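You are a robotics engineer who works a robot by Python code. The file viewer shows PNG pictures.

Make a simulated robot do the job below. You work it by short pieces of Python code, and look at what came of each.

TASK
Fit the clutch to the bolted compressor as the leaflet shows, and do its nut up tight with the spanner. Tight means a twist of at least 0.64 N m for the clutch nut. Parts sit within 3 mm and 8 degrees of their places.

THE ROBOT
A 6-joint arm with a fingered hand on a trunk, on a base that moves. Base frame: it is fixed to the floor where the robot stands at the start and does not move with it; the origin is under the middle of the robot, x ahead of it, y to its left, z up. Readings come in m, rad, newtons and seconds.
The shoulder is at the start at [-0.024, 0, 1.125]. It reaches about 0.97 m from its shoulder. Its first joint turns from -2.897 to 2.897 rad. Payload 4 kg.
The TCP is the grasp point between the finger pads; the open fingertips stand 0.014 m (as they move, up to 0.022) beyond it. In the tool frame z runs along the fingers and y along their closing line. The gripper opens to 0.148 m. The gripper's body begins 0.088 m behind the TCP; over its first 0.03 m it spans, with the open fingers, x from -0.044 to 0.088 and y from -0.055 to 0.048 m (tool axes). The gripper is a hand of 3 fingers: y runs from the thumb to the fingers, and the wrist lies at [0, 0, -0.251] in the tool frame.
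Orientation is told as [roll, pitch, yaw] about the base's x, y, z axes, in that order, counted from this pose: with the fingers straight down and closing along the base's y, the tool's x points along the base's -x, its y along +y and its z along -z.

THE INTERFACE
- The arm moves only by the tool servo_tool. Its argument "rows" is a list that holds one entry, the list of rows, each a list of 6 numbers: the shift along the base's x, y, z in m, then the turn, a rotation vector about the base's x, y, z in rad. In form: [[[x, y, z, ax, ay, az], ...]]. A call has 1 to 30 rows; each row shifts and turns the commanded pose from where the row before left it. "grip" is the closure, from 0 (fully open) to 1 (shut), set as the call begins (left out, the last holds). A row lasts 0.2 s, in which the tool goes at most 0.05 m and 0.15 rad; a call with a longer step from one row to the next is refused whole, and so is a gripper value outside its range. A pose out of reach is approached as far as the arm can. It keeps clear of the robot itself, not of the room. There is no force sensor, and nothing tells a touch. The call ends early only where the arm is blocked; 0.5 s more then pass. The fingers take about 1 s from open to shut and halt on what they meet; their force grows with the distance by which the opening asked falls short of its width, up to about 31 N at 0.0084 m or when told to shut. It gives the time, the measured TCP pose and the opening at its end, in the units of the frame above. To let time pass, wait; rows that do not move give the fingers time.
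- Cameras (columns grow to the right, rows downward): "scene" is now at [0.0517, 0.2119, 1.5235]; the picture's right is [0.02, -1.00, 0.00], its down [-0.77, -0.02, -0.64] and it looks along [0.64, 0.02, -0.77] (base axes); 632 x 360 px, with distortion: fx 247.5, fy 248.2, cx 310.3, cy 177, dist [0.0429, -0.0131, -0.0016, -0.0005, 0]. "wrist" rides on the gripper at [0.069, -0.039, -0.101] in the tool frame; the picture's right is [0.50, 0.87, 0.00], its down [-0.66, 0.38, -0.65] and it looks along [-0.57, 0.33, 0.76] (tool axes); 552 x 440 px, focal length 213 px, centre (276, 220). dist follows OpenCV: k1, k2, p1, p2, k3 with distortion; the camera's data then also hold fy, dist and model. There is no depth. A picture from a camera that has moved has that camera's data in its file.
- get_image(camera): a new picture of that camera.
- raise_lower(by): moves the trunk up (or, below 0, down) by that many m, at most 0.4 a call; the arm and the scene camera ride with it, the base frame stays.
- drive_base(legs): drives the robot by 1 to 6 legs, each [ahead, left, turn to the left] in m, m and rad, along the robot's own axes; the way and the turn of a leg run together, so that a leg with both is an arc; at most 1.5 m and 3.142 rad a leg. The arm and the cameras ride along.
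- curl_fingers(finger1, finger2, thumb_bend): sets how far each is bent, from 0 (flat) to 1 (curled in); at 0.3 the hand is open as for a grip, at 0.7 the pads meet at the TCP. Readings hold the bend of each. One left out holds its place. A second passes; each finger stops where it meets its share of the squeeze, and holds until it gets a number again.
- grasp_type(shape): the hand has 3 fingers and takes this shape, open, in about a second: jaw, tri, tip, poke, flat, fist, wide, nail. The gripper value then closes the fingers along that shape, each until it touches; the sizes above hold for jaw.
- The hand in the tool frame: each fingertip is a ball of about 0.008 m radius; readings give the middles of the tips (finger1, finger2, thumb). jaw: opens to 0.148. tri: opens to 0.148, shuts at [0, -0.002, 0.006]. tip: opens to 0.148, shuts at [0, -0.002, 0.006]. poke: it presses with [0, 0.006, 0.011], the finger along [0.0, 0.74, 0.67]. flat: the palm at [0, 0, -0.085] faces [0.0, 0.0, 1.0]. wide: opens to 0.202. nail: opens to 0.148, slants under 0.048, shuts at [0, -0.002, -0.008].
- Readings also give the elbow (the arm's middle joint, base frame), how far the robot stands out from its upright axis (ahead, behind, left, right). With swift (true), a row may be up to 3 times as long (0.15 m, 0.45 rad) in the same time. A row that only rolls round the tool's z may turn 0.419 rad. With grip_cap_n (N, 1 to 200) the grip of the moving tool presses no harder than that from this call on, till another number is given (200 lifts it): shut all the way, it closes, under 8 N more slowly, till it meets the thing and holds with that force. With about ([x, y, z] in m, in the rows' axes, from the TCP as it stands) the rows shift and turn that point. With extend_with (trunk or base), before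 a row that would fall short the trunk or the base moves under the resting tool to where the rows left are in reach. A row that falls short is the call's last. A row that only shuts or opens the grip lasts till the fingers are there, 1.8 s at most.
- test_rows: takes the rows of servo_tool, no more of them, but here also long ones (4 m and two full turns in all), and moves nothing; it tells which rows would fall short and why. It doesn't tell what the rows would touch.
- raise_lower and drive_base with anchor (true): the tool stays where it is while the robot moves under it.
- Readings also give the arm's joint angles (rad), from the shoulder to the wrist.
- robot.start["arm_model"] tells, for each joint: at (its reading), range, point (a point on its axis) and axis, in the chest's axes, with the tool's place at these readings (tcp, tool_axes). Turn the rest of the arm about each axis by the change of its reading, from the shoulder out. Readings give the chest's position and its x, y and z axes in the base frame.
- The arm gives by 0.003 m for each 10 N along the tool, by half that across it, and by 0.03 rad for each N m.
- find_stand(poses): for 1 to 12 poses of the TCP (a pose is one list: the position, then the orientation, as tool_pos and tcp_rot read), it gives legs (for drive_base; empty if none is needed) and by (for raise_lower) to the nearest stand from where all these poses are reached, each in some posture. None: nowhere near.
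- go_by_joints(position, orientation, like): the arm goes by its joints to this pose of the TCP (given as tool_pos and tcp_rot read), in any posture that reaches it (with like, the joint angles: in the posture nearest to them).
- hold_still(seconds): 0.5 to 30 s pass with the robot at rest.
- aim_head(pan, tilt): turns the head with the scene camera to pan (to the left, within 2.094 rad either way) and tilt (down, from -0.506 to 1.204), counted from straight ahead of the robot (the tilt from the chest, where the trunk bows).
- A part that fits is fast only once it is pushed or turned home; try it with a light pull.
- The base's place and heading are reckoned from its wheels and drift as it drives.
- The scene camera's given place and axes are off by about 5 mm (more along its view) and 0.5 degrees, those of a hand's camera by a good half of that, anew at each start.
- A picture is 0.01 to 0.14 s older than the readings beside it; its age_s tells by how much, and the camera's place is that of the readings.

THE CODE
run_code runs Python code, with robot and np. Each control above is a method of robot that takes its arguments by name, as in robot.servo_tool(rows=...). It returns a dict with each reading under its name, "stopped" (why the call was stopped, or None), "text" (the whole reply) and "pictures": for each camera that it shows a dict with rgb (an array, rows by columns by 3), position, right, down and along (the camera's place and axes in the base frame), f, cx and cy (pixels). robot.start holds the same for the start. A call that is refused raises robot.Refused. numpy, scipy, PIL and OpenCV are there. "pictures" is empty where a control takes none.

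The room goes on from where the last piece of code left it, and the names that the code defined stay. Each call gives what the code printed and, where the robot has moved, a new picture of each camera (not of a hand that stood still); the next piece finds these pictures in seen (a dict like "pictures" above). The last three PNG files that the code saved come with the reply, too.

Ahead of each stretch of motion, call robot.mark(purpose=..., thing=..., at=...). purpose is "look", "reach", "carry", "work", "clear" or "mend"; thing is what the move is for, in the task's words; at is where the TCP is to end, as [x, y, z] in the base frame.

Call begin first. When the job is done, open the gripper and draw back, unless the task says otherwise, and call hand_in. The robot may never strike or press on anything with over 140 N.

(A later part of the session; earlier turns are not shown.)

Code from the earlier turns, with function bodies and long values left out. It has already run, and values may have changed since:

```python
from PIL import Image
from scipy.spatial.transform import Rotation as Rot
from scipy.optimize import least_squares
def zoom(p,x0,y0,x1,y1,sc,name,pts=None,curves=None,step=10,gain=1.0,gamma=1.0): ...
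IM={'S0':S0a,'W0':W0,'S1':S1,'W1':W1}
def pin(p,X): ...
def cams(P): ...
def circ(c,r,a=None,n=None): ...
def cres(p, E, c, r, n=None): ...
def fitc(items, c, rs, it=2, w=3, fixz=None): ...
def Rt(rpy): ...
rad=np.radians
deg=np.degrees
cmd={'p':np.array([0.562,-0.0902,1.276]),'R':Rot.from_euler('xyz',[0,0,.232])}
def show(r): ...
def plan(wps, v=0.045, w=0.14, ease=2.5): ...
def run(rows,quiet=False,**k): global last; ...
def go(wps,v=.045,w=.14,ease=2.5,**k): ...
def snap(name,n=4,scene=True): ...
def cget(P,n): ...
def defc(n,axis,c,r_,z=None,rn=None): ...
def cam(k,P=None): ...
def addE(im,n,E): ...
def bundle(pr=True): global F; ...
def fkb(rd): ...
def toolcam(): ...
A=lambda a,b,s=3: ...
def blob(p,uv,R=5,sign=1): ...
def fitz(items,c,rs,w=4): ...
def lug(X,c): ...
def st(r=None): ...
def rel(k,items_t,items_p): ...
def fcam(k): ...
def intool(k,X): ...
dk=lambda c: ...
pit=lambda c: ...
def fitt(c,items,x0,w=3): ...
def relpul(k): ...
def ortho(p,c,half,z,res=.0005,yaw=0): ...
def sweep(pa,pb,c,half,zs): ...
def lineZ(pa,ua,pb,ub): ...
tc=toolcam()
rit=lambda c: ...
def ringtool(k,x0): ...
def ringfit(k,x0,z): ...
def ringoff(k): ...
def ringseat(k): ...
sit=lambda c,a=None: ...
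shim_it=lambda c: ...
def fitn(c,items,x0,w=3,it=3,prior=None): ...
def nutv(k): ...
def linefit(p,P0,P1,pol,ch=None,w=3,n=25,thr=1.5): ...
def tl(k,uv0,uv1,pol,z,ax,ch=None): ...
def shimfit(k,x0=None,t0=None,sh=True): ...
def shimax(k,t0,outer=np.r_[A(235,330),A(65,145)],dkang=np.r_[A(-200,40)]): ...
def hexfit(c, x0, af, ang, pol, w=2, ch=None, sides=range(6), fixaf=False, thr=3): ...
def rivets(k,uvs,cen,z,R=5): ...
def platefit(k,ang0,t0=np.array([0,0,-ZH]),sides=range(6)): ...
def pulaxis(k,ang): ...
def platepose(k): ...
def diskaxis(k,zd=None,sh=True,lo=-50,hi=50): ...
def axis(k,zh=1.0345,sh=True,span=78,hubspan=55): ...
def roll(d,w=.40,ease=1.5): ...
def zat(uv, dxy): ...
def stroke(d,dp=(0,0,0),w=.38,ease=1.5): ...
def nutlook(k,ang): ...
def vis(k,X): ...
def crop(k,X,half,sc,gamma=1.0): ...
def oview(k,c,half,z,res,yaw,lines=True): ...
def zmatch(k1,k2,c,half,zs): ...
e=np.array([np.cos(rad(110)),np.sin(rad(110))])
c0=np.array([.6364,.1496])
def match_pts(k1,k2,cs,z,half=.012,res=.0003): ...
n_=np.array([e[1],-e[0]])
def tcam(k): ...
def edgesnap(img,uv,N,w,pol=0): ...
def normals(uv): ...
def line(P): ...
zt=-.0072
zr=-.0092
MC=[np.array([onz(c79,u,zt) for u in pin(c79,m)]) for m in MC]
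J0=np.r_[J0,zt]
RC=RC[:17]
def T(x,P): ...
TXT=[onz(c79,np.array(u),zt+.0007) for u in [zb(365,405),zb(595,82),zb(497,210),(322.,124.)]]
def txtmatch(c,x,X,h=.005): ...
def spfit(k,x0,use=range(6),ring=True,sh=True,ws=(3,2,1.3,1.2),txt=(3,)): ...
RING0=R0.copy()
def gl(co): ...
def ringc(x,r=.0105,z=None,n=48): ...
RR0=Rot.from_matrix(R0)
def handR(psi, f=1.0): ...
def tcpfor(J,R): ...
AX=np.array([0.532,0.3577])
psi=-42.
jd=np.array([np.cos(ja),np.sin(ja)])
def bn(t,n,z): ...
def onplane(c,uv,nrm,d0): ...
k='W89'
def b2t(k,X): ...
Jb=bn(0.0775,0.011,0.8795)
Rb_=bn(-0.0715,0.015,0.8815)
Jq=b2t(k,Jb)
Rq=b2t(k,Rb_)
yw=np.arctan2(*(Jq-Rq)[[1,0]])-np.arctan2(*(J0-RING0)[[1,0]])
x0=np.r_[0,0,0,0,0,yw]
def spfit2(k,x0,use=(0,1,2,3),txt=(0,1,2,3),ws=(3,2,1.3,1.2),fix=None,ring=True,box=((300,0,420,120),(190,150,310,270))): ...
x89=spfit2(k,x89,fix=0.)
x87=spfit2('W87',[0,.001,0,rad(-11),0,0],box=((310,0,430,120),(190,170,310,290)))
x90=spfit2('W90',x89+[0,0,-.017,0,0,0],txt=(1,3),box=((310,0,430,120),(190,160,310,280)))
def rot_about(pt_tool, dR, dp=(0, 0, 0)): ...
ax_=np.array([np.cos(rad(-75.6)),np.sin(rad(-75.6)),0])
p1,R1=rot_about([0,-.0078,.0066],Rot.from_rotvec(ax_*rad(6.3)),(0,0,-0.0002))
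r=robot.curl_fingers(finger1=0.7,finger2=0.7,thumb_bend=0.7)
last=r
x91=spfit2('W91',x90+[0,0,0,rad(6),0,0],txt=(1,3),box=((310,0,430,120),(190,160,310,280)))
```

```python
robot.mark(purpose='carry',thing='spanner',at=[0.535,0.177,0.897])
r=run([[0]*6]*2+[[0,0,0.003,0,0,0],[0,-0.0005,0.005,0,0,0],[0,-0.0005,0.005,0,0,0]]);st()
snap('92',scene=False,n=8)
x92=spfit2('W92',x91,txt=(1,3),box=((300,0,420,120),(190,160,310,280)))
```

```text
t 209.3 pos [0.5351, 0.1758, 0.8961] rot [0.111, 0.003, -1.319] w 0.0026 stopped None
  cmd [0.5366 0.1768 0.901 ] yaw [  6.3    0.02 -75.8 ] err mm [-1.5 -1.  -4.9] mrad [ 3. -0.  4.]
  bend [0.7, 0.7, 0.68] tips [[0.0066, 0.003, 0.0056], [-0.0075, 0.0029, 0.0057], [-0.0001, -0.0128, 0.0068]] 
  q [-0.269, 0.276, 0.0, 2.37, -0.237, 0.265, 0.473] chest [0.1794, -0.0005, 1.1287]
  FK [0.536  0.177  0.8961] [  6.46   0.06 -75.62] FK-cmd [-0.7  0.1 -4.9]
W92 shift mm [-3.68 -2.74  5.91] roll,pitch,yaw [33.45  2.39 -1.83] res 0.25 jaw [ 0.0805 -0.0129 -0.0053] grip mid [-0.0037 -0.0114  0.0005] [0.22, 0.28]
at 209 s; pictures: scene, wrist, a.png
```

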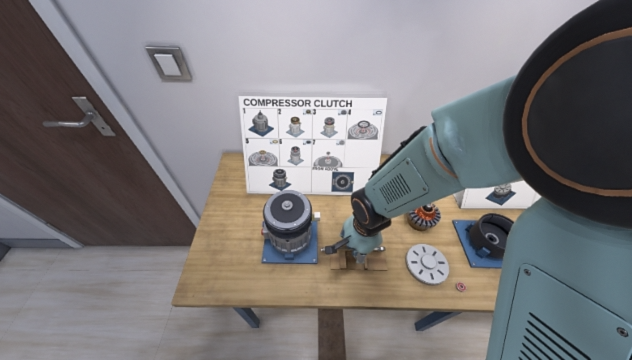

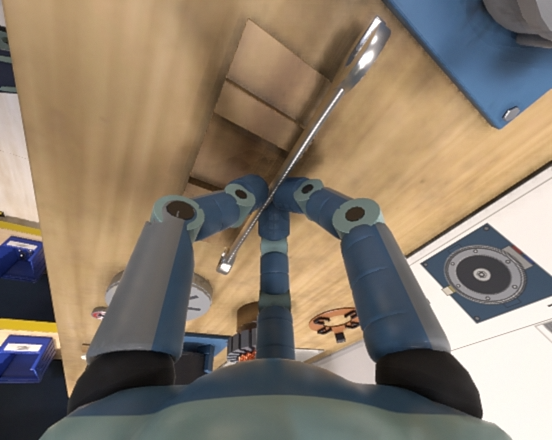

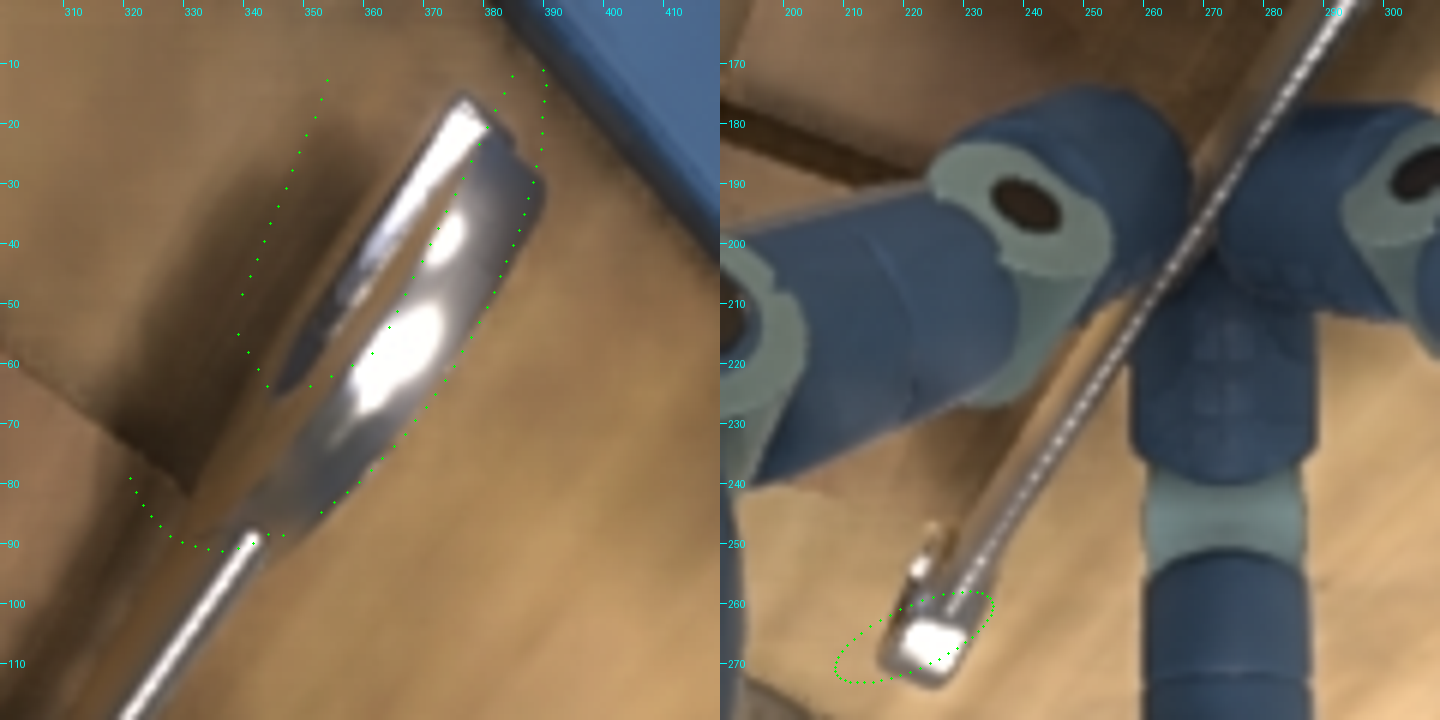

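```python
c_=tcam('W92')
for nm,uv_ in(('jaw top edge',(372,52)),('neck top',(341,89)),('ring top',(224.5,267)),('ring neck',(227,261)),('mid',(268,199))):
    print(nm,onplane(tc,uv_,np.array([0,1.,0]),-0.005).round(4))
ims=[]
for dz in(0.012,0.009):
  xx=np.array([-.0037,0.0025,dz,rad(90),rad(0.7),0])
  cu=[np.vstack([pin(c_,T(xx,m)) for m in MC]+[pin(c_,ringc(xx))]),np.vstack([pin(c_,T(xx,m+[0,0,.005])) for m in MC]+[pin(c_,ringc(xx,z=zr+.009))])]
  ims.append(np.array(zoom(IM['W92'],200,0,400,290,3.5,'a.png',curves=cu)))
Image.fromarray(np.hstack(ims)).save('a.png')
snap('92',scene=True,n=2);zoom(IM['S92'],310,225,400,280,12,'b.png')
```

```text
jaw top edge [ 0.0819 -0.005  -0.0011]
neck top [ 0.067  -0.005   0.0052]
ring top [-0.0686 -0.005  -0.001 ]
ring neck [-0.0649 -0.005   0.0022]
mid [ 0.0011 -0.005   0.0039]
at 209 s; pictures: a.png, b.png
```

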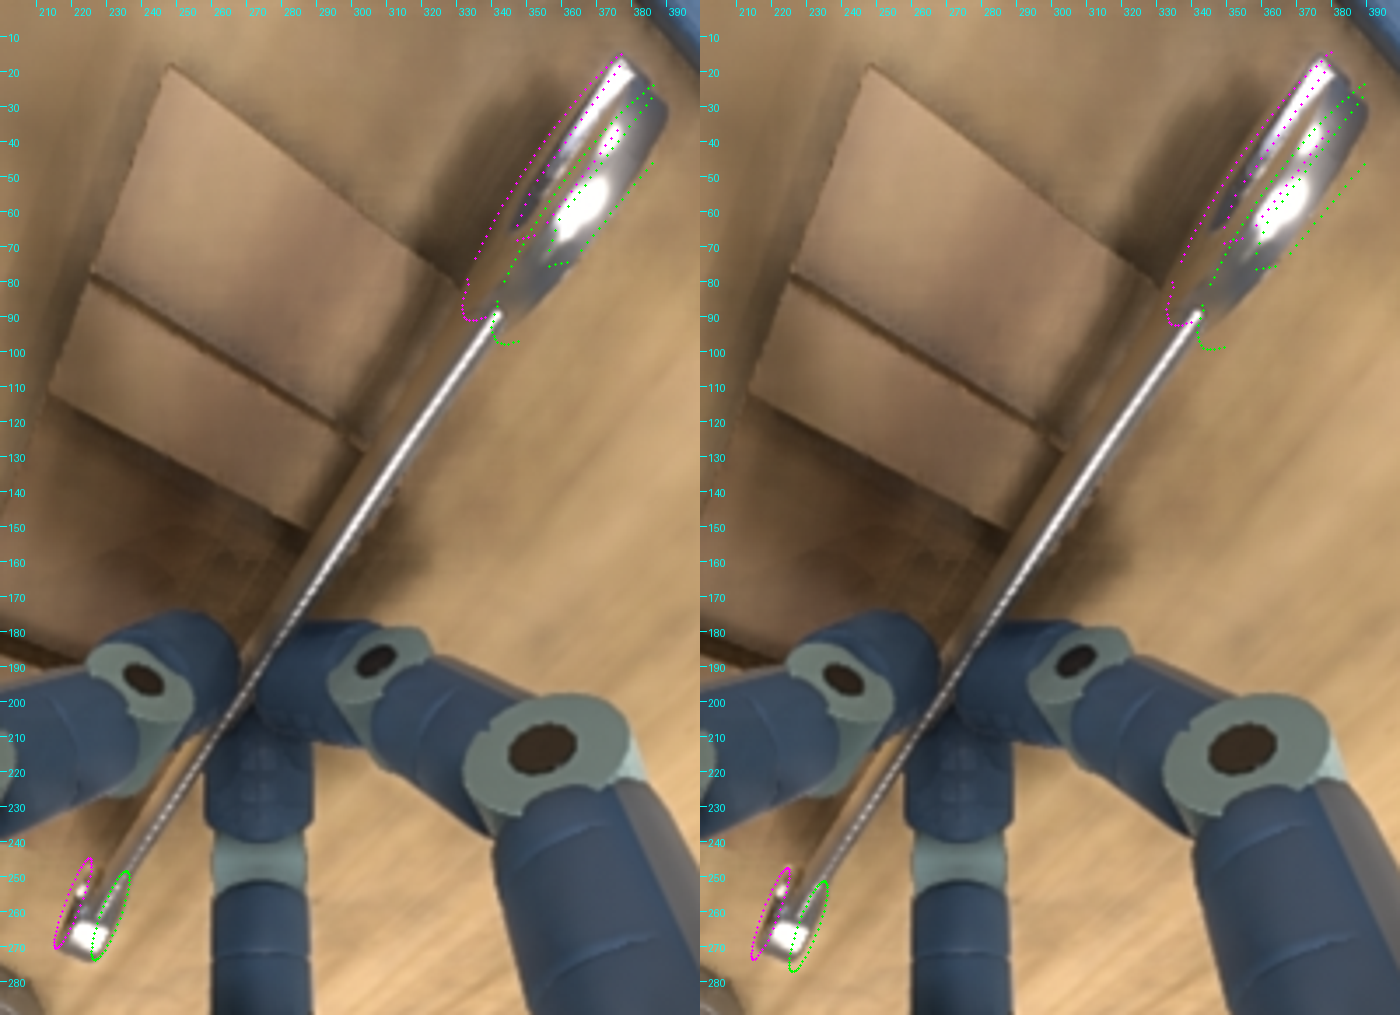

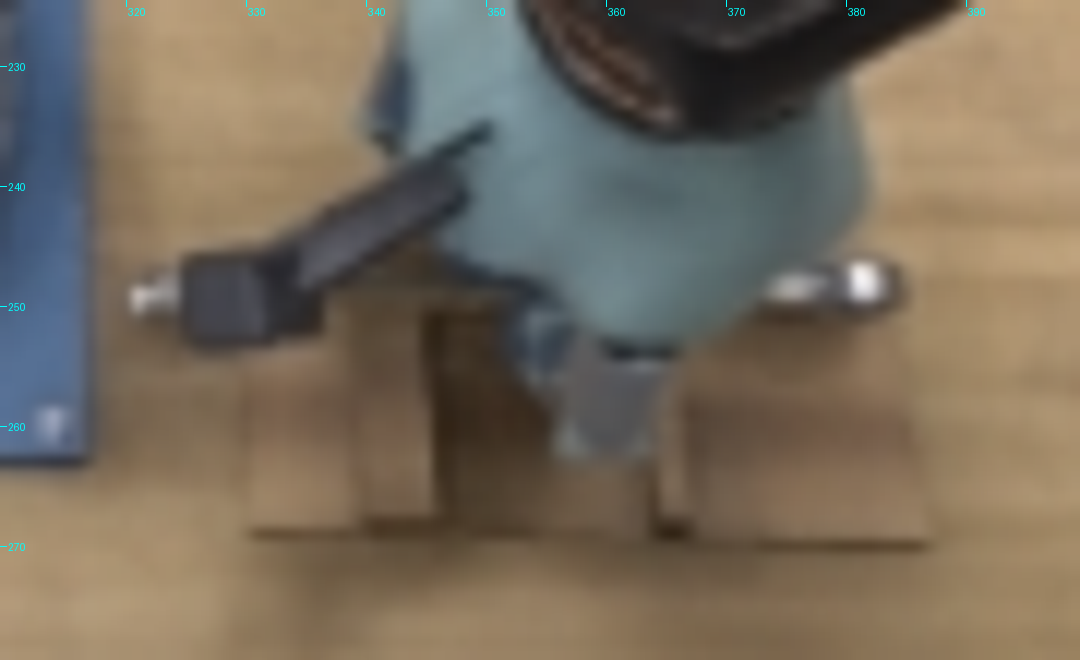

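```python
def tiltR(psi,tl): return Rot.from_euler('xyz',[tl,0,psi],degrees=True)
off=np.array([-0.0007,0.0005,-0.0047])
Bt=np.array([0,-0.005,0.008])
Rb=tiltR(-70,17);Bp=np.r_[c0-0.005*e+0.009*n_,0.8755]
pb=Bp-(Rb*RR0).apply(Bt)-off;print(pb)
p0=cmd['p']
wps=[(p0+[0.012,-0.002,0.008],tiltR(-75.3,7)),((p0+pb)/2+[0,0,0.018],tiltR(-73,12)),(pb+[-0.006,0.002,0.012],tiltR(-70.3,16.5)),(pb,Rb)]
rows=plan(wps,v=.02,w=.06,ease=2.5);print(len(rows))
t_=robot.test_rows(rows=[rows]);print(t_['text'])
if 'every row is in reach' in t_['text']:
    robot.mark(purpose='mend',thing='spanner',at=[float(v) for v in (pb+off).round(4)])
    r=run(rows);st()
    snap('93',scene=False,n=6)
    ims=[np.array(zoom(IM[k],190,0,430,290,3,'a.png',gamma=.9)) for k in('W92','W93')]
    Image.fromarray(np.hstack(ims)).save('a.png')
```

```text
[0.6496 0.1483 0.8893]
9
every row is in reach
fingertips at the last pose, as now bent (base frame): [[0.65, 0.156, 0.881], [0.655, 0.143, 0.881], [0.638, 0.144, 0.875]]
t 211.4 pos [0.6482, 0.1478, 0.8851] rot [0.294, -0.002, -1.217] w 0.0026 stopped None
  cmd [0.6496 0.1483 0.8893] yaw [ 17.   0. -70.] err mm [-1.4 -0.5 -4.2] mrad [-3.  2.  5.]
  bend [0.7, 0.7, 0.69] tips [[0.0066, 0.003, 0.0056], [-0.0075, 0.0029, 0.0057], [-0.0001, -0.0128, 0.0068]] 
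  q [-0.073, 0.398, 0.0, 2.213, 0.026, 0.105, -0.077] chest [0.1794, -0.0005, 1.1287]
  FK [0.6497 0.1488 0.8847] [ 16.82  -0.15 -69.63] FK-cmd [ 0.2  0.5 -4.6]
at 211 s; pictures: scene, wrist, a.png
```

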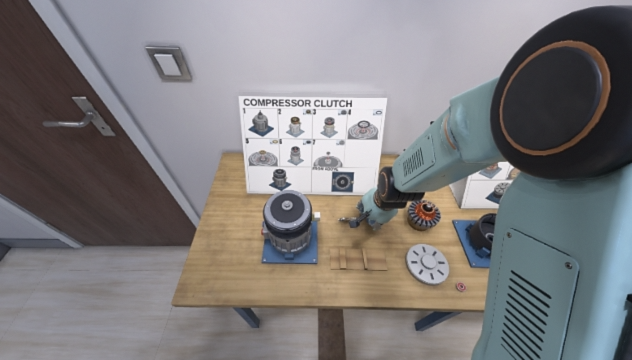

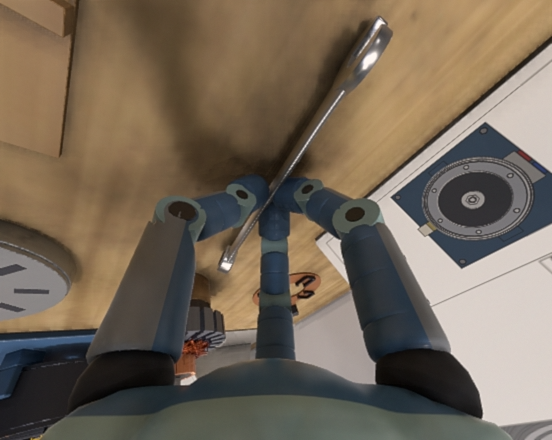

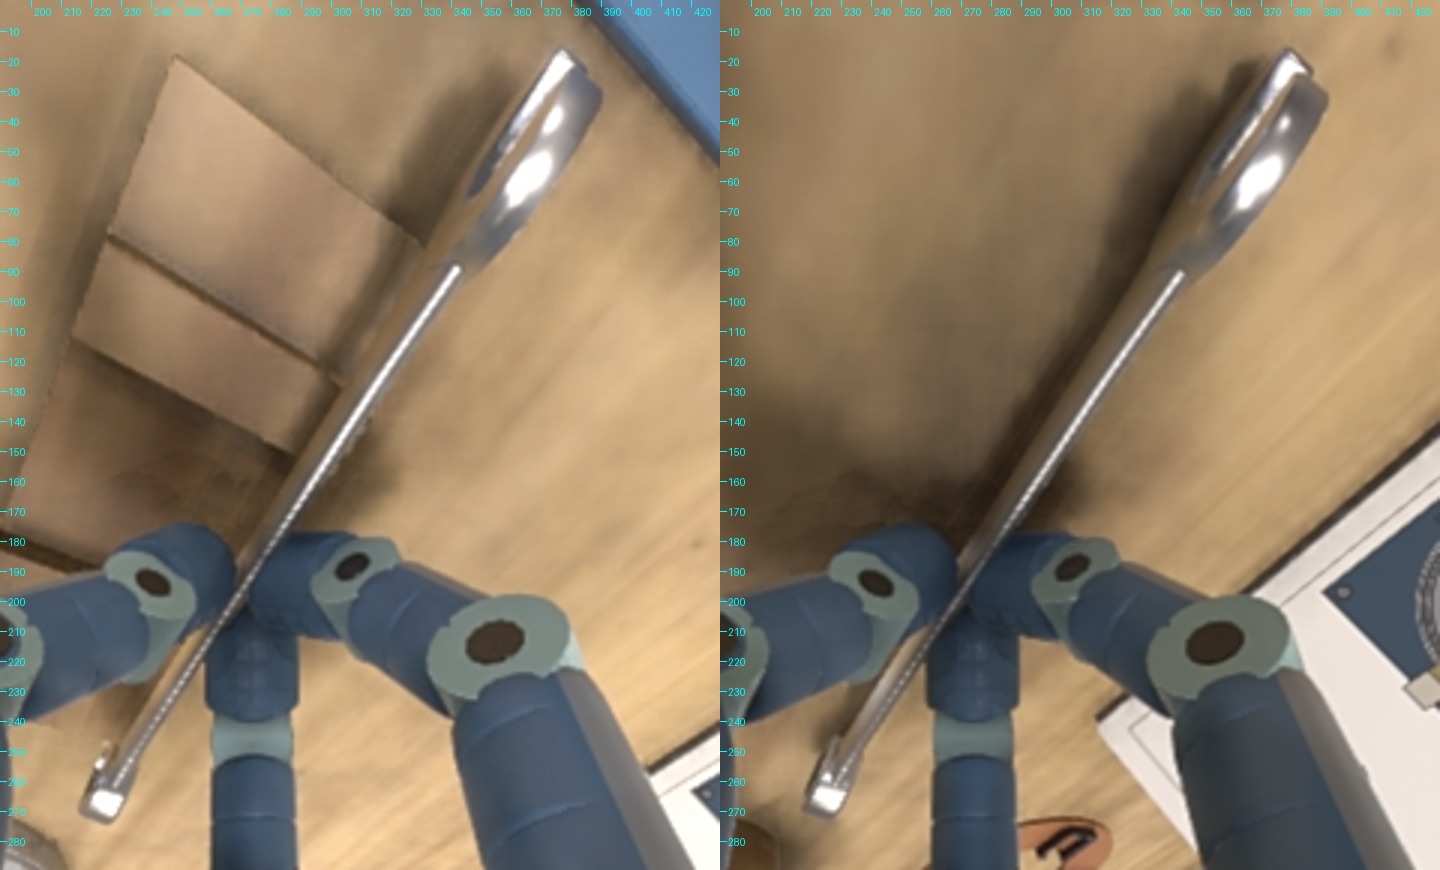

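```python
r=robot.curl_fingers(thumb_bend=0.585);last=r;show(r);st()
snap('94',scene=False,n=6)
Image.fromarray(oview('W94',c0,.1,.8685,.00025,110)[:,240:560]).save('a.png')
```

```text
t 212.7 pos [0.6478, 0.1477, 0.8851] rot [0.295, -0.002, -1.217] w 0.0155 stopped None
  cmd [0.6496 0.1483 0.8893] yaw [ 17.   0. -70.] err mm [-1.8 -0.6 -4.2] mrad [-2.  1.  5.]
  bend [0.71, 0.71, 0.59] tips [[0.0056, -0.0009, 0.0048], [-0.0072, -0.001, 0.0058], [-0.0003, -0.0306, 0.0071]] 
  q [-0.073, 0.398, 0.0, 2.215, 0.024, 0.103, -0.073] chest [0.1793, -0.0006, 1.1287]
  FK [0.6491 0.1485 0.8844] [ 16.82  -0.13 -69.74] FK-cmd [-0.5  0.2 -4.9]
at 213 s; pictures: scene, wrist, a.png
```

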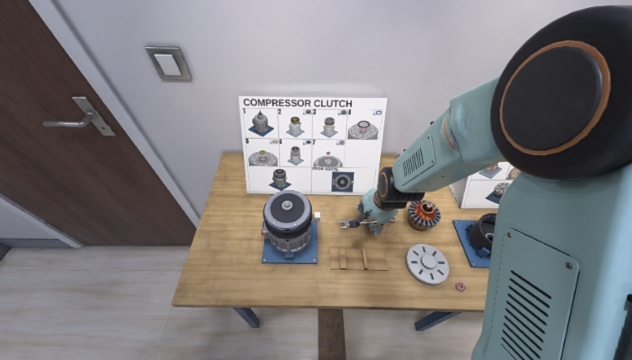

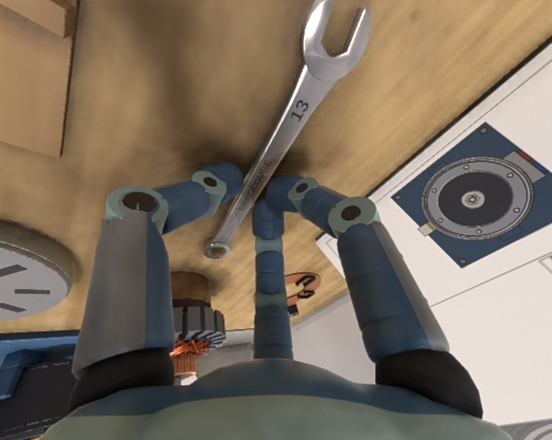

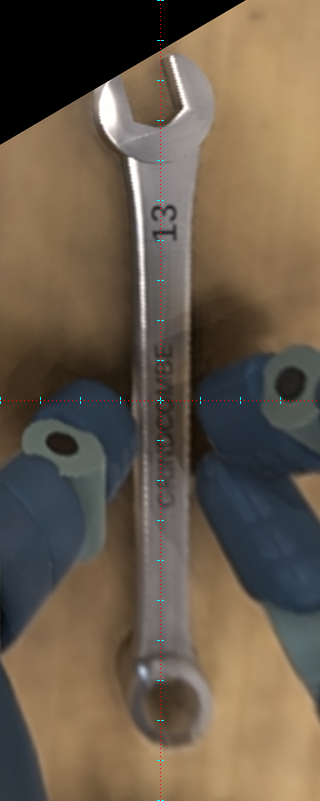

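```python
off=np.array([-0.0003,0.0006,-0.0046])
pg=np.r_[c0-0.0075*e+0.0062*n_,0.872]-off
robot.mark(purpose='reach',thing='spanner',at=[float(pg[0]),float(pg[1]),0.860])
p0=cmd['p']
r=run([[0,0,0.003,0,0,0]]+plan([(p0+[-0.002,-0.001,0.003],tiltR(-70,11)),(pg+[0,0,0.009],tiltR(-70.2,3)),(pg+[0,0,0.002],tiltR(-70.3,0))],v=.01,w=.06,ease=1.5),grip=0.745,grip_cap_n=12);st();print(r['shape'])
snap('95',scene=False,n=6)
Image.fromarray(oview('W95',c0,.1,.8685,.00025,110)[:,240:560]).save('a.png')
```

```text
t 214.6 pos [0.6437, 0.1439, 0.878] rot [0.003, -0.001, -1.219] w 0.0371 stopped None
  cmd [0.6451 0.1441 0.8816] yaw [ -0.    0.  -70.3] err mm [-1.4 -0.2 -3.6] mrad [ 0. -3.  8.]
  bend [0.64, 0.65, 0.53] tips [[0.0238, 0.0137, -0.0077], [-0.0234, 0.0132, -0.0083], [-0.0003, -0.0269, -0.0076]] 
  q [-0.073, 0.489, 0.0, 1.993, -0.021, 0.524, -0.03] chest [0.1794, -0.0006, 1.1287]
  FK [0.6437 0.1434 0.8768] [  0.18  -0.06 -69.72] FK-cmd [-1.3 -0.6 -4.8]
nail
at 215 s; pictures: scene, wrist, a.png
```

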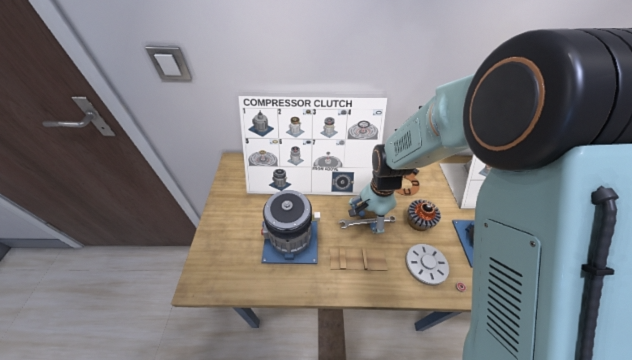

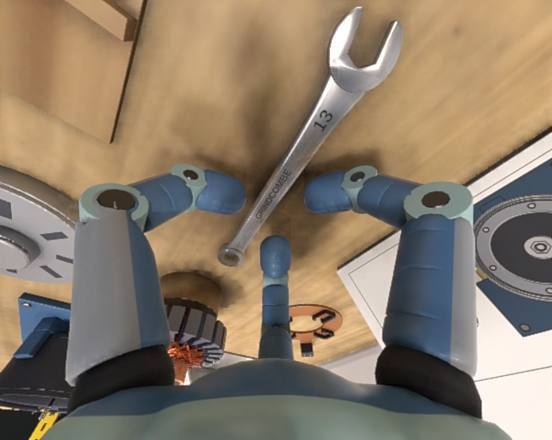

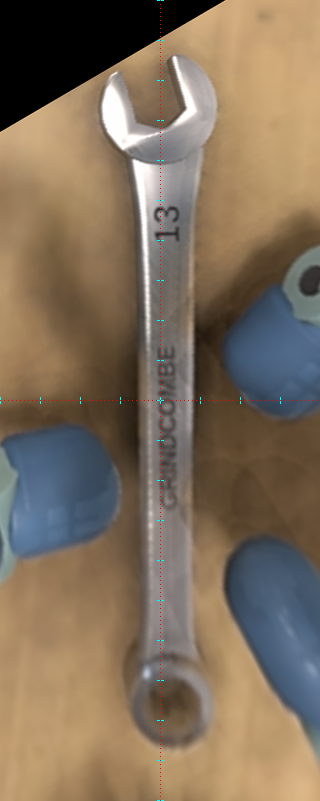

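```python
pt=cmd['p']+np.r_[0.003*n_,0];pt[2]=0.8641
r=go([(pt+[0,0,0.006],-69.9),(pt,-69.8)],v=.009,ease=1.5,quiet=True);st()
r=run([[0]*6],grip=1.0,grip_cap_n=6);st()
r=run([[0]*6]*3,quiet=True);st();print(r['fingertips'],r['width'])
snap('96',scene=False,n=8)
x96=spfit2('W96',[-.001,.001,0,0,0,0],txt=(0,1,3),box=((310,0,430,120),(190,170,310,290)))
```

```text
FK [0.6467 0.1456 0.8591] [  0.13  -0.07 -69.2 ] FK-cmd [-1.2  0.5 -5. ]
t 216.8 pos [0.6464, 0.1451, 0.8597] rot [0.006, -0.001, -1.21] w 0.0169 stopped None
  cmd [0.6479 0.1451 0.8641] yaw [  0.    0.  -69.8] err mm [-1.5  0.  -4.4] mrad [ 1. -6.  8.]
  bend [0.72, 0.72, 0.58] tips [[0.0122, 0.0083, -0.0079], [-0.012, 0.0074, -0.008], [0.0005, -0.0188, -0.0084]] 
  q [-0.075, 0.532, 0.0, 1.979, -0.023, 0.494, -0.035] chest [0.1792, -0.0006, 1.1287]
  FK [0.6471 0.1456 0.8601] [  0.26  -0.08 -69.2 ] FK-cmd [-0.8  0.5 -4. ]
  FK [0.6466 0.1455 0.8601] [  0.15  -0.07 -69.2 ] FK-cmd [-1.3  0.4 -4. ]
[[0.0059, 0.0055, -0.0084], [-0.0065, 0.0041, -0.0081], [-0.0006, -0.0199, -0.0079]] 0.01
W96 shift mm [-2.24 -0.71 -0.82] roll,pitch,yaw [0.95 0.09 0.26] res 0.08 jaw [ 0.0822 -0.0093 -0.0082] grip mid [-0.0022 -0.0094 -0.0055] [0.93, 0.95, 0.99]
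at 218 s; pictures: scene, wrist, a.png
```

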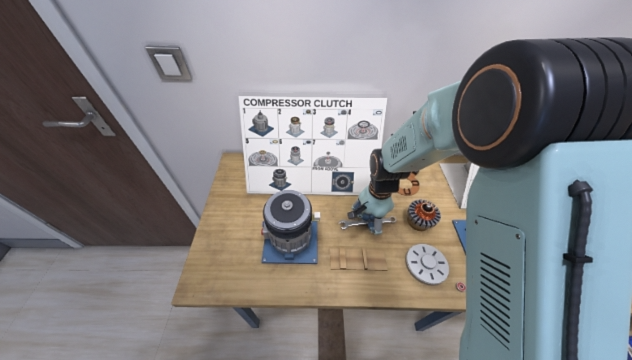

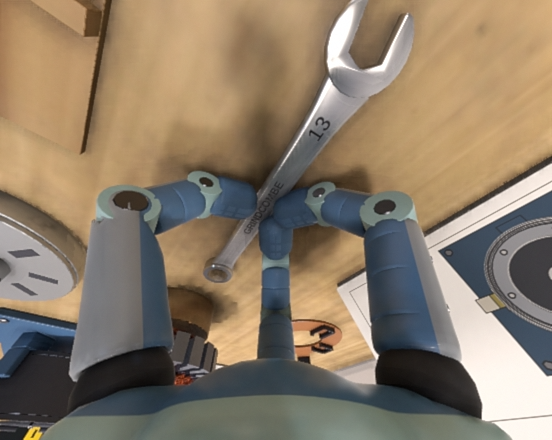

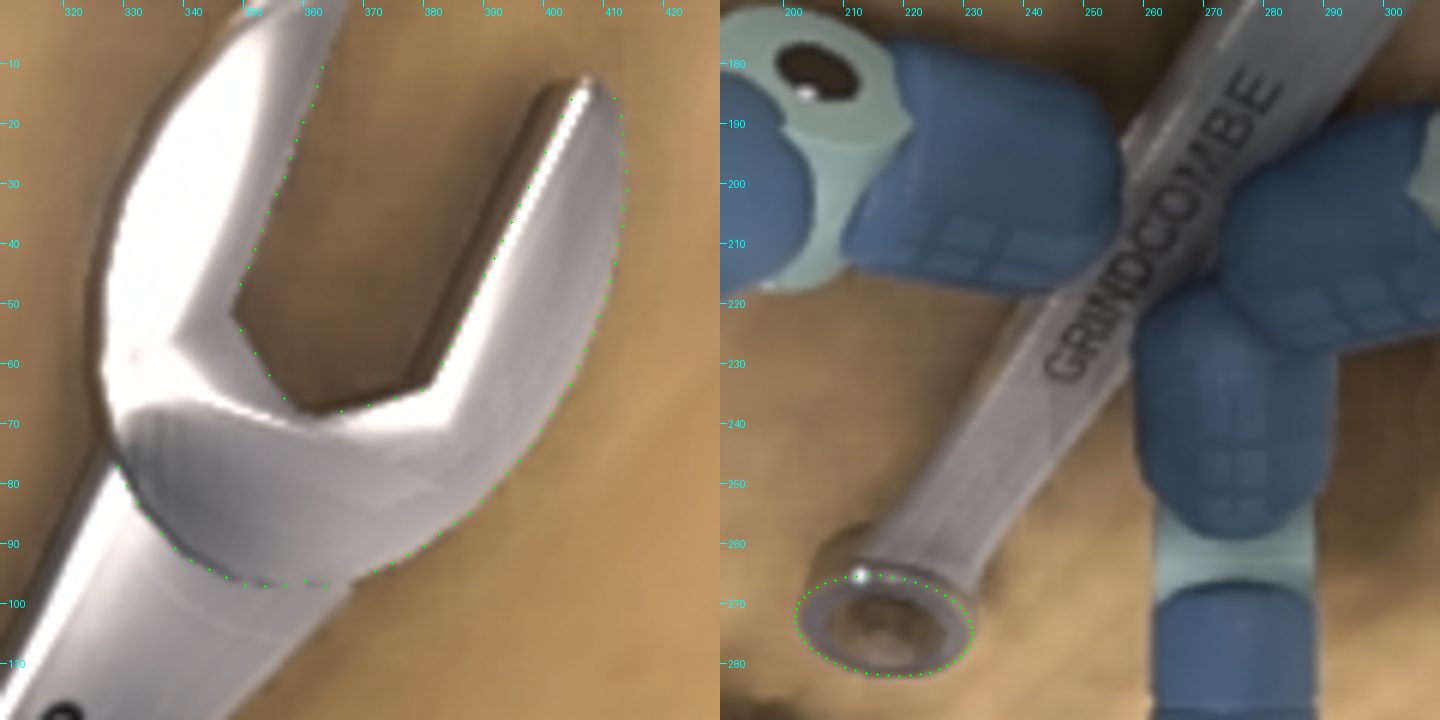

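```python
robot.mark(purpose='carry',thing='spanner',at=[0.647,0.1455,0.885])
r=run([[0,0,0.003,0,0,0],[0,0,0.007,0,0,0],[0,0,0.008,0,0,0],[0,0,0.006,0,0,0]]);st()
snap('97',scene=False,n=8)
x97=spfit2('W97',x96+[0,0,0.0005,rad(-5),0,0],txt=(0,1,3),box=((310,0,430,120),(190,170,310,290)))
```

```text
t 218.8 pos [0.6449, 0.1447, 0.8829] rot [0.005, -0.001, -1.21] w 0.0099 stopped None
  cmd [0.6479 0.1451 0.8881] yaw [  0.    0.  -69.8] err mm [-3.  -0.4 -5.2] mrad [ 1. -5.  8.]
  bend [0.75, 0.74, 0.57] tips [[0.0059, 0.0055, -0.0084], [-0.0065, 0.0048, -0.0092], [-0.0003, -0.0189, -0.0081]] 
  q [-0.077, 0.48, 0.0, 1.981, -0.021, 0.543, -0.033] chest [0.1793, -0.0006, 1.1287]
  FK [0.6467 0.1463 0.8835] [  0.31  -0.06 -69.34] FK-cmd [-1.2  1.2 -4.6]
W97 shift mm [-2.27 -0.42 -0.34] roll,pitch,yaw [-3.2  -1.19  0.37] res 0.1 jaw [ 0.0822 -0.009  -0.0057] grip mid [-0.0023 -0.0091 -0.005 ] [0.87, 0.89, 0.99]
at 219 s; pictures: scene, wrist, a.png
```

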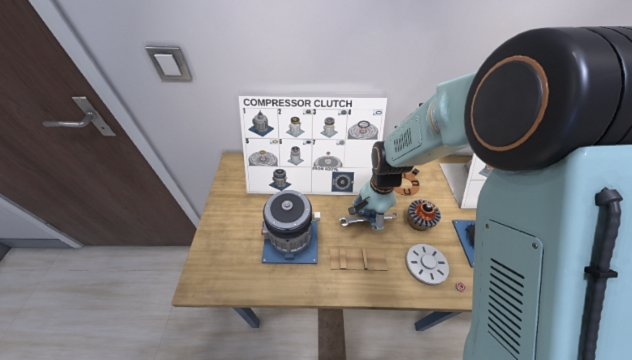

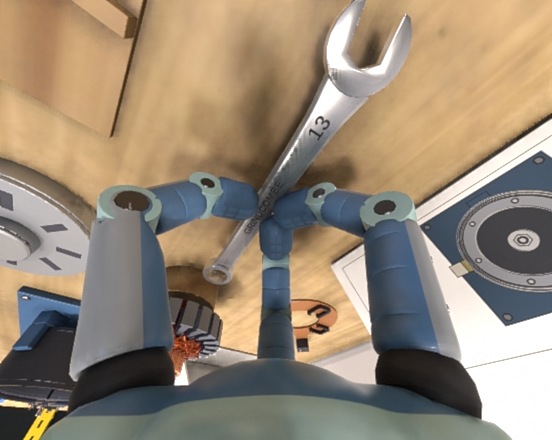

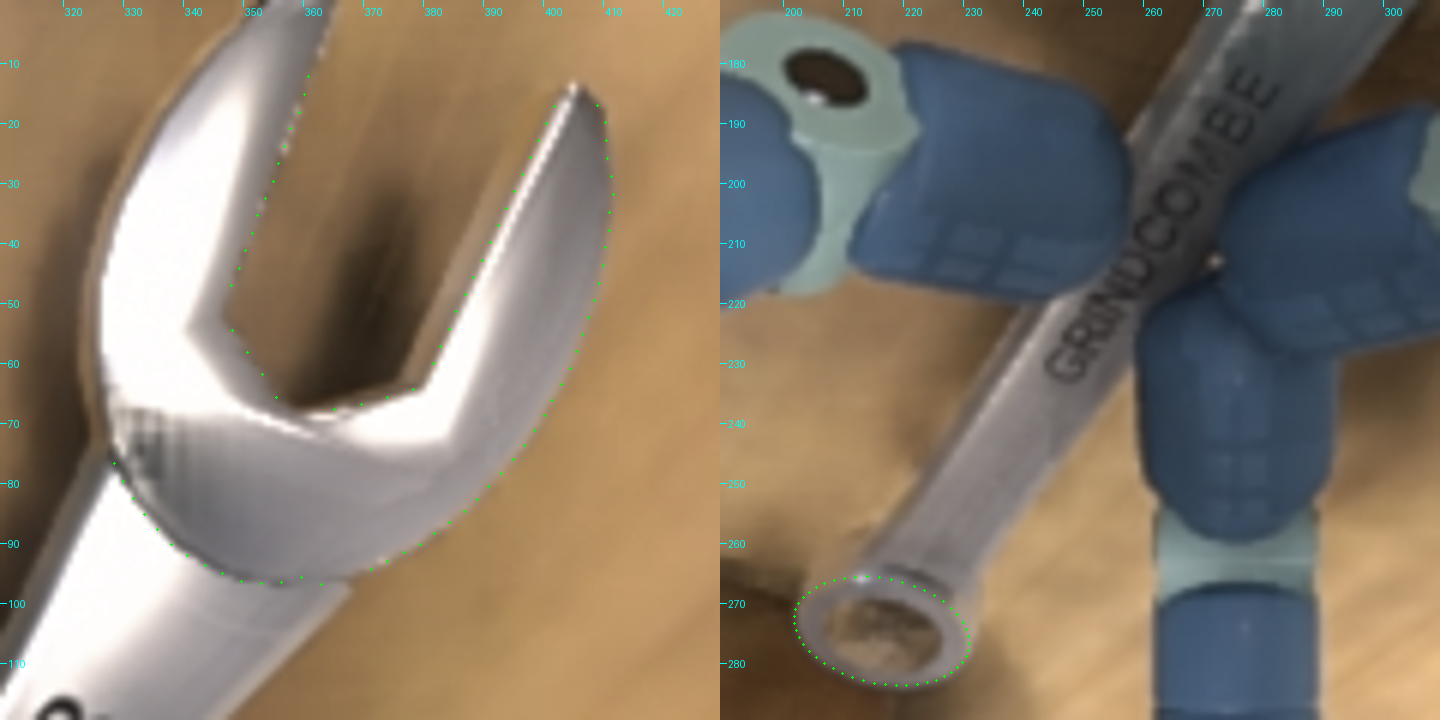

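```python
def discfit(k,x0=(.532,.3577,1.0228),sh=False):
    c=fcam(k);o_=[]
    for r_,dz,pol in((.0403,0,1),):
        a_=np.linspace(0,2*np.pi,180,endpoint=False);x=np.array(x0)
        for w in(4,2,1.3):
            Q=circ(x,r_,a_);uv=pin(c,Q);N=normals(uv)
            inj=(uv[:,1]>4)&(uv[:,0]<548)
            tq=np.array([intool(k,q) for q in Q]);free=abs(tq[:,1]+.009)>.018
            u2,ok=edgesnap(c.get('rgbf',c['rgb']),uv,N,w);ok&=inj&free
            f=lambda y:((pin(c,circ(y,r_,a_[ok]))-u2[ok])*N[ok]).sum(1)
            o=least_squares(f,x,x_scale=1e-3,loss='cauchy',f_scale=.3);x=o.x
        o2=least_squares(lambda y:f(np.r_[y,x0[2]]),x[:2],x_scale=1e-3,loss='cauchy',f_scale=.3)
        print(k,'disc',x.round(4),'fixed z',o2.x.round(4),ok.sum(),np.median(abs(o.fun)).round(2))
    return x
discfit('W83');discfit('W84')
LV=Rot.from_euler('xyz',[0.9,0.76,0],degrees=True)
Rs=Rot.from_euler('xyz',x97[3:])*LV.inv();Jt=T(x97,J0)[0];print(Rs.as_euler('xyz',degrees=True),Jt)
off=np.array([-0.0013,0.001,-0.0049])
Rf=handR(psi);pf=tcpfor([*(AX-0.021*jd),1.046],Rf)-off
print(pf,Rf.as_euler('xyz',degrees=True))
wps=[((0.648,0.148,0.92),handR(-68.5,.1)),((0.646,0.172,1.00),handR(-61,.6)),((0.637,0.235,1.052),handR(-48,.95)),(pf+[0.008,-0.006,0.003],handR(-42.5)),(pf,Rf)]
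rows=plan(wps,v=.022,w=.1,ease=3.5);print(len(rows))
robot.mark(purpose='carry',thing='spanner',at=[float(v) for v in (pf+off).round(4)])
r=run(rows);st()
snap('98',scene=True,n=10)
x98=spfit2('W98',x97,txt=(1,3),box=((310,0,430,120),(190,170,310,290)))
d98=discfit('W98')
```

```text
W83 disc [0.5317 0.357  1.0248] fixed z [0.532  0.3577] 52 0.06
W84 disc [0.5315 0.3572 1.0247] fixed z [0.532  0.3572] 52 0.06
[-4.1051 -1.9494  0.4232] [ 0.0822 -0.009  -0.0057]
[0.6189 0.299  1.0418] [ -4.093    1.9746 -41.7173]
16
t 222.4 pos [0.6179, 0.3001, 1.0391] rot [-0.065, 0.037, -0.726] w 0.0093 stopped None
  cmd [0.6189 0.299  1.0418] yaw [ -4.09   1.97 -41.72] err mm [-1.   1.1 -2.7] mrad [ 6. -2.  2.]
  bend [0.75, 0.75, 0.57] tips [[0.0059, 0.0035, -0.0094], [-0.0066, 0.0031, -0.0088], [-0.0003, -0.0189, -0.0081]] 
  q [-0.398, 0.365, 0.0, 1.639, -0.035, 1.089, -0.199] chest [0.1793, -0.0006, 1.1287]
  FK [0.6181 0.2999 1.0376] [ -3.86   2.03 -41.57] FK-cmd [-0.7  0.9 -4.2]
W98 shift mm [-2.68  0.77  5.79] roll,pitch,yaw [-18.49  -5.46   2.89] res 0.27 jaw [ 0.0815 -0.0046  0.0072] grip mid [-0.0027 -0.0078  0.0015] [0.84, 0.72]
W98 disc [0.5317 0.3568 1.025 ] fixed z [0.5323 0.3571] 52 0.06
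at 222 s; pictures: scene, wrist, a.png
```

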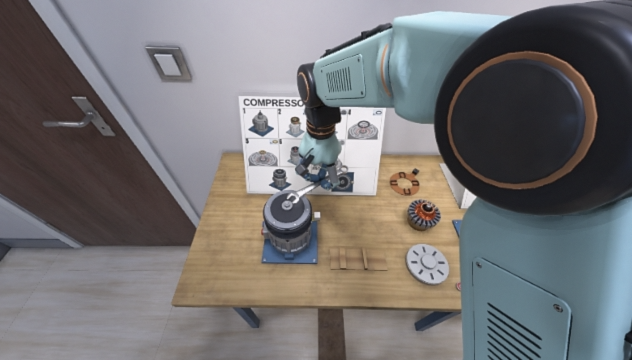

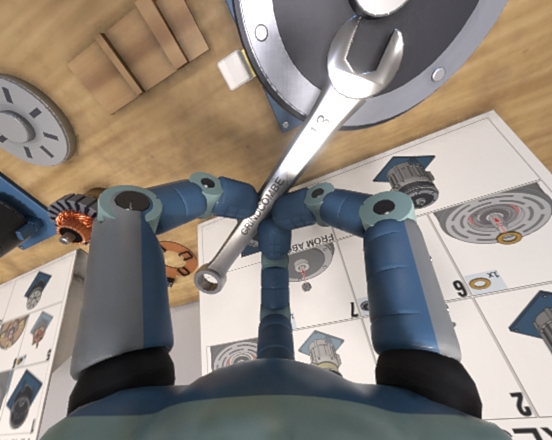

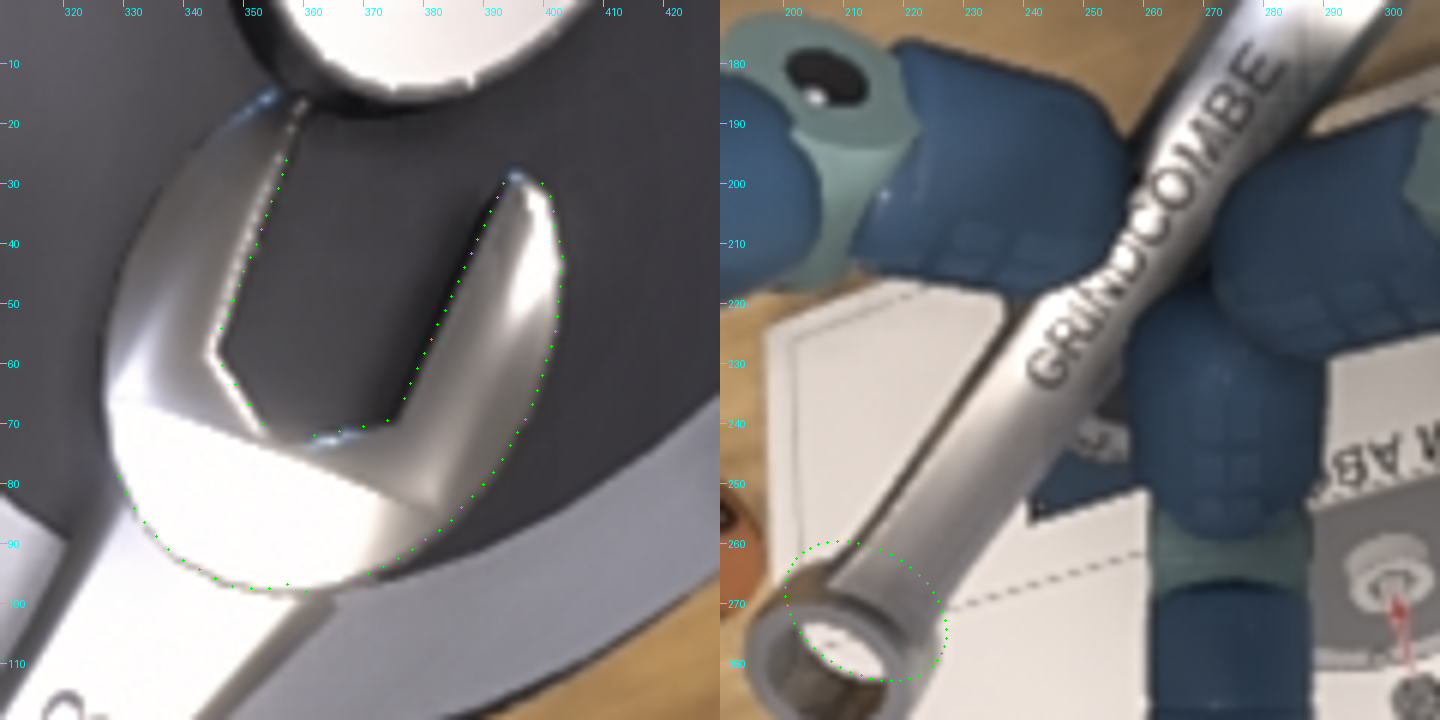

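```python
for p0_,r0 in((-8,-8),(-10,-12),(-8,-15)):
    x98=spfit2('W98',[-.003,-.0005,0,rad(r0),rad(p0_),rad(2.5)],txt=(0,1,3),ws=(4,3,2,1.3,1.2),box=((310,0,430,120),(185,180,305,300)))
def spbase(k,x,P):
    p_,e_=fkb(IM[k]['rd']);return p_+(Rot.from_euler('xyz',e_)*RR0).apply(T(x,P))
TIPL=np.array([.0925,-.0181,zt+.005]);TIPR=np.array([.0963,-.0051,zt+.005])
Q=spbase('W98',x98,[J0,TIPL,TIPR]);print(Q,np.linalg.norm(Q[:,:2]-d98[:2],axis=1))
zoom(IM['S98'],270,160,350,220,14,'c.png',gamma=.9)
```

```text
W98 shift mm [-2.13 -1.04 -0.15] roll,pitch,yaw [-17.15  -8.92   3.91] res 0.16 jaw [ 0.0815 -0.0049  0.0063] grip mid [-0.0022 -0.0096 -0.0045] [0.82, 0.82, 0.72]
W98 shift mm [-2.29 -1.06  0.47] roll,pitch,yaw [ 4.34 -9.25  3.09] res 0.3 jaw [ 0.0814 -0.0053  0.0068] grip mid [-0.0023 -0.0098 -0.0043] [0.73, 0.8, 0.73]
W98 shift mm [-2.14 -1.07 -0.16] roll,pitch,yaw [-17.14  -8.89   3.91] res 0.17 jaw [ 0.0815 -0.0049  0.0062] grip mid [-0.0022 -0.0096 -0.0045] [0.82, 0.82, 0.72]
[[0.5535 0.3501 1.0346]
 [0.543  0.3497 1.0267]
 [0.549  0.3616 1.0291]] [0.0229 0.0134 0.018 ]
at 222 s; pictures: a.png, c.png
```

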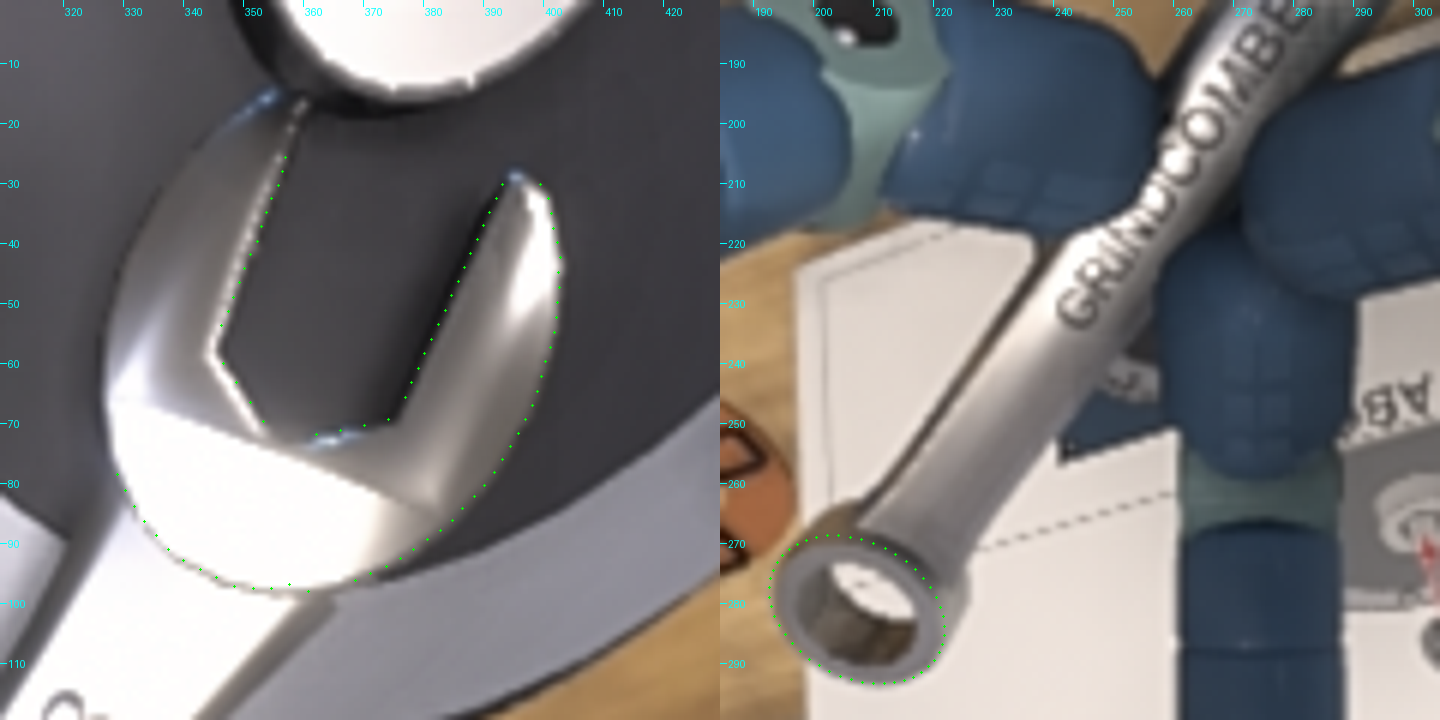

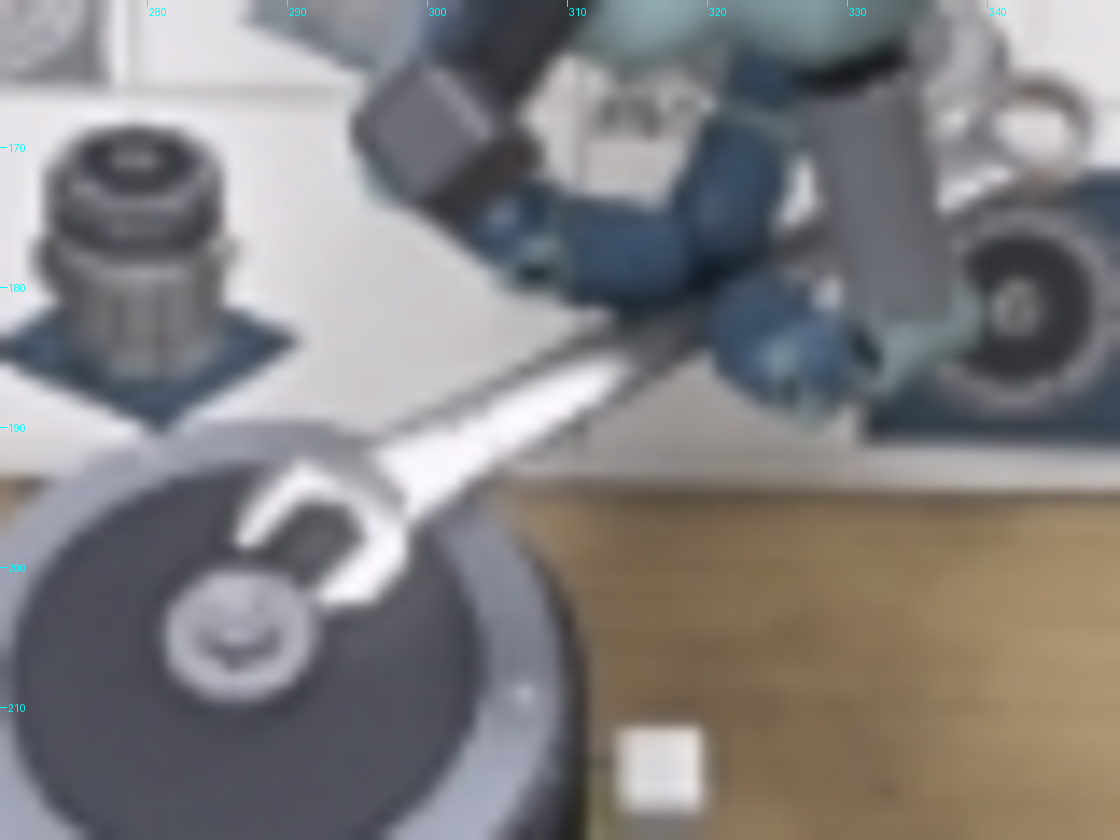

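```python
AX=np.array([0.5319,0.3571]);off=np.array([-0.0008,0.0009,-0.0043])
GM=np.array([0.0025,-0.0087,zt+.0014])   # model point on the handle's mid-plane at the grip
gm=T(x98,GM)[0];print(gm,spbase('W98',x98,[GM]))
def pose_for(Rs_,gm_,jaw_ang,J,):
    # hand pose that puts a level spanner's jaw centre (mid-plane) at J with the given jaw direction
    Rn=Rot.from_euler('z',jaw_ang-195.05,degrees=True)
    R=Rn*RR0*Rs_.inv()*RR0.inv()
    v=(Rn*RR0*LV).apply(J0+[0,0,.0025]-GM)
    return np.array(J)-v-(R*RR0).apply(gm_),R
Rs_=Rot.from_euler('xyz',[-17,0,2.0],degrees=True)
p1,R1=pose_for(Rs_,gm,153,[*(AX-0.026*jd),1.0277]);p1=p1-off
print(p1,cmd['p'],R1.as_euler('xyz',degrees=True))
robot.mark(purpose='mend',thing='spanner',at=[float(v) for v in (p1+off).round(4)])
r=go([(p1,R1)],v=.005,w=.05,ease=1.5);st()
snap('99',scene=False,n=10)
x99=spfit2('W99',[-.002,-.001,0,rad(-17),rad(0),rad(1.5)],txt=(0,1,3),ws=(4,3,2,1.3,1.2),box=((310,0,430,120),(185,180,305,300)))
d99=discfit('W99')
Q=spbase('W99',x99,[J0,TIPL,TIPR,GM]);print(Q,np.linalg.norm(Q[:,:2]-d99[:2],axis=1))
```

```text
[ 0.0005 -0.0098 -0.0052] [[0.6117 0.2931 1.0434]]
[0.6223 0.2955 1.0242] [0.6189 0.299  1.0418] [-16.9902   0.5846 -40.1373]
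t 224.0 pos [0.6201, 0.2965, 1.0207] rot [-0.295, 0.014, -0.693] w 0.0092 stopped None
  cmd [0.6223 0.2955 1.0242] yaw [-16.99   0.58 -40.14] err mm [-2.2  1.  -3.5] mrad [4. 2. 8.]
  bend [0.75, 0.75, 0.57] tips [[0.0059, 0.0035, -0.0094], [-0.0064, 0.0039, -0.0084], [-0.0003, -0.0189, -0.0081]] 
  q [-0.422, 0.531, 0.0, 1.442, -0.106, 1.342, -0.182] chest [0.1794, -0.0005, 1.1287]
  FK [0.621  0.296  1.0194] [-16.97   0.88 -39.63] FK-cmd [-1.3  0.5 -4.8]
W99 shift mm [-2.25 -1.12 -0.09] roll,pitch,yaw [-16.91   0.82   0.82] res 0.18 jaw [ 0.0822 -0.0095 -0.008 ] grip mid [-0.0022 -0.0097 -0.0045] [0.92, 0.81, 0.98]
W99 disc [0.5319 0.3572 1.0248] fixed z [0.532 0.358] 43 0.08
[[0.5535 0.3431 1.0311]
 [0.5413 0.3415 1.0263]
 [0.5469 0.3539 1.0264]
 [0.6158 0.29   1.0276]] [0.0258 0.0183 0.0154 0.1075]
at 224 s; pictures: scene, wrist, a.png
```

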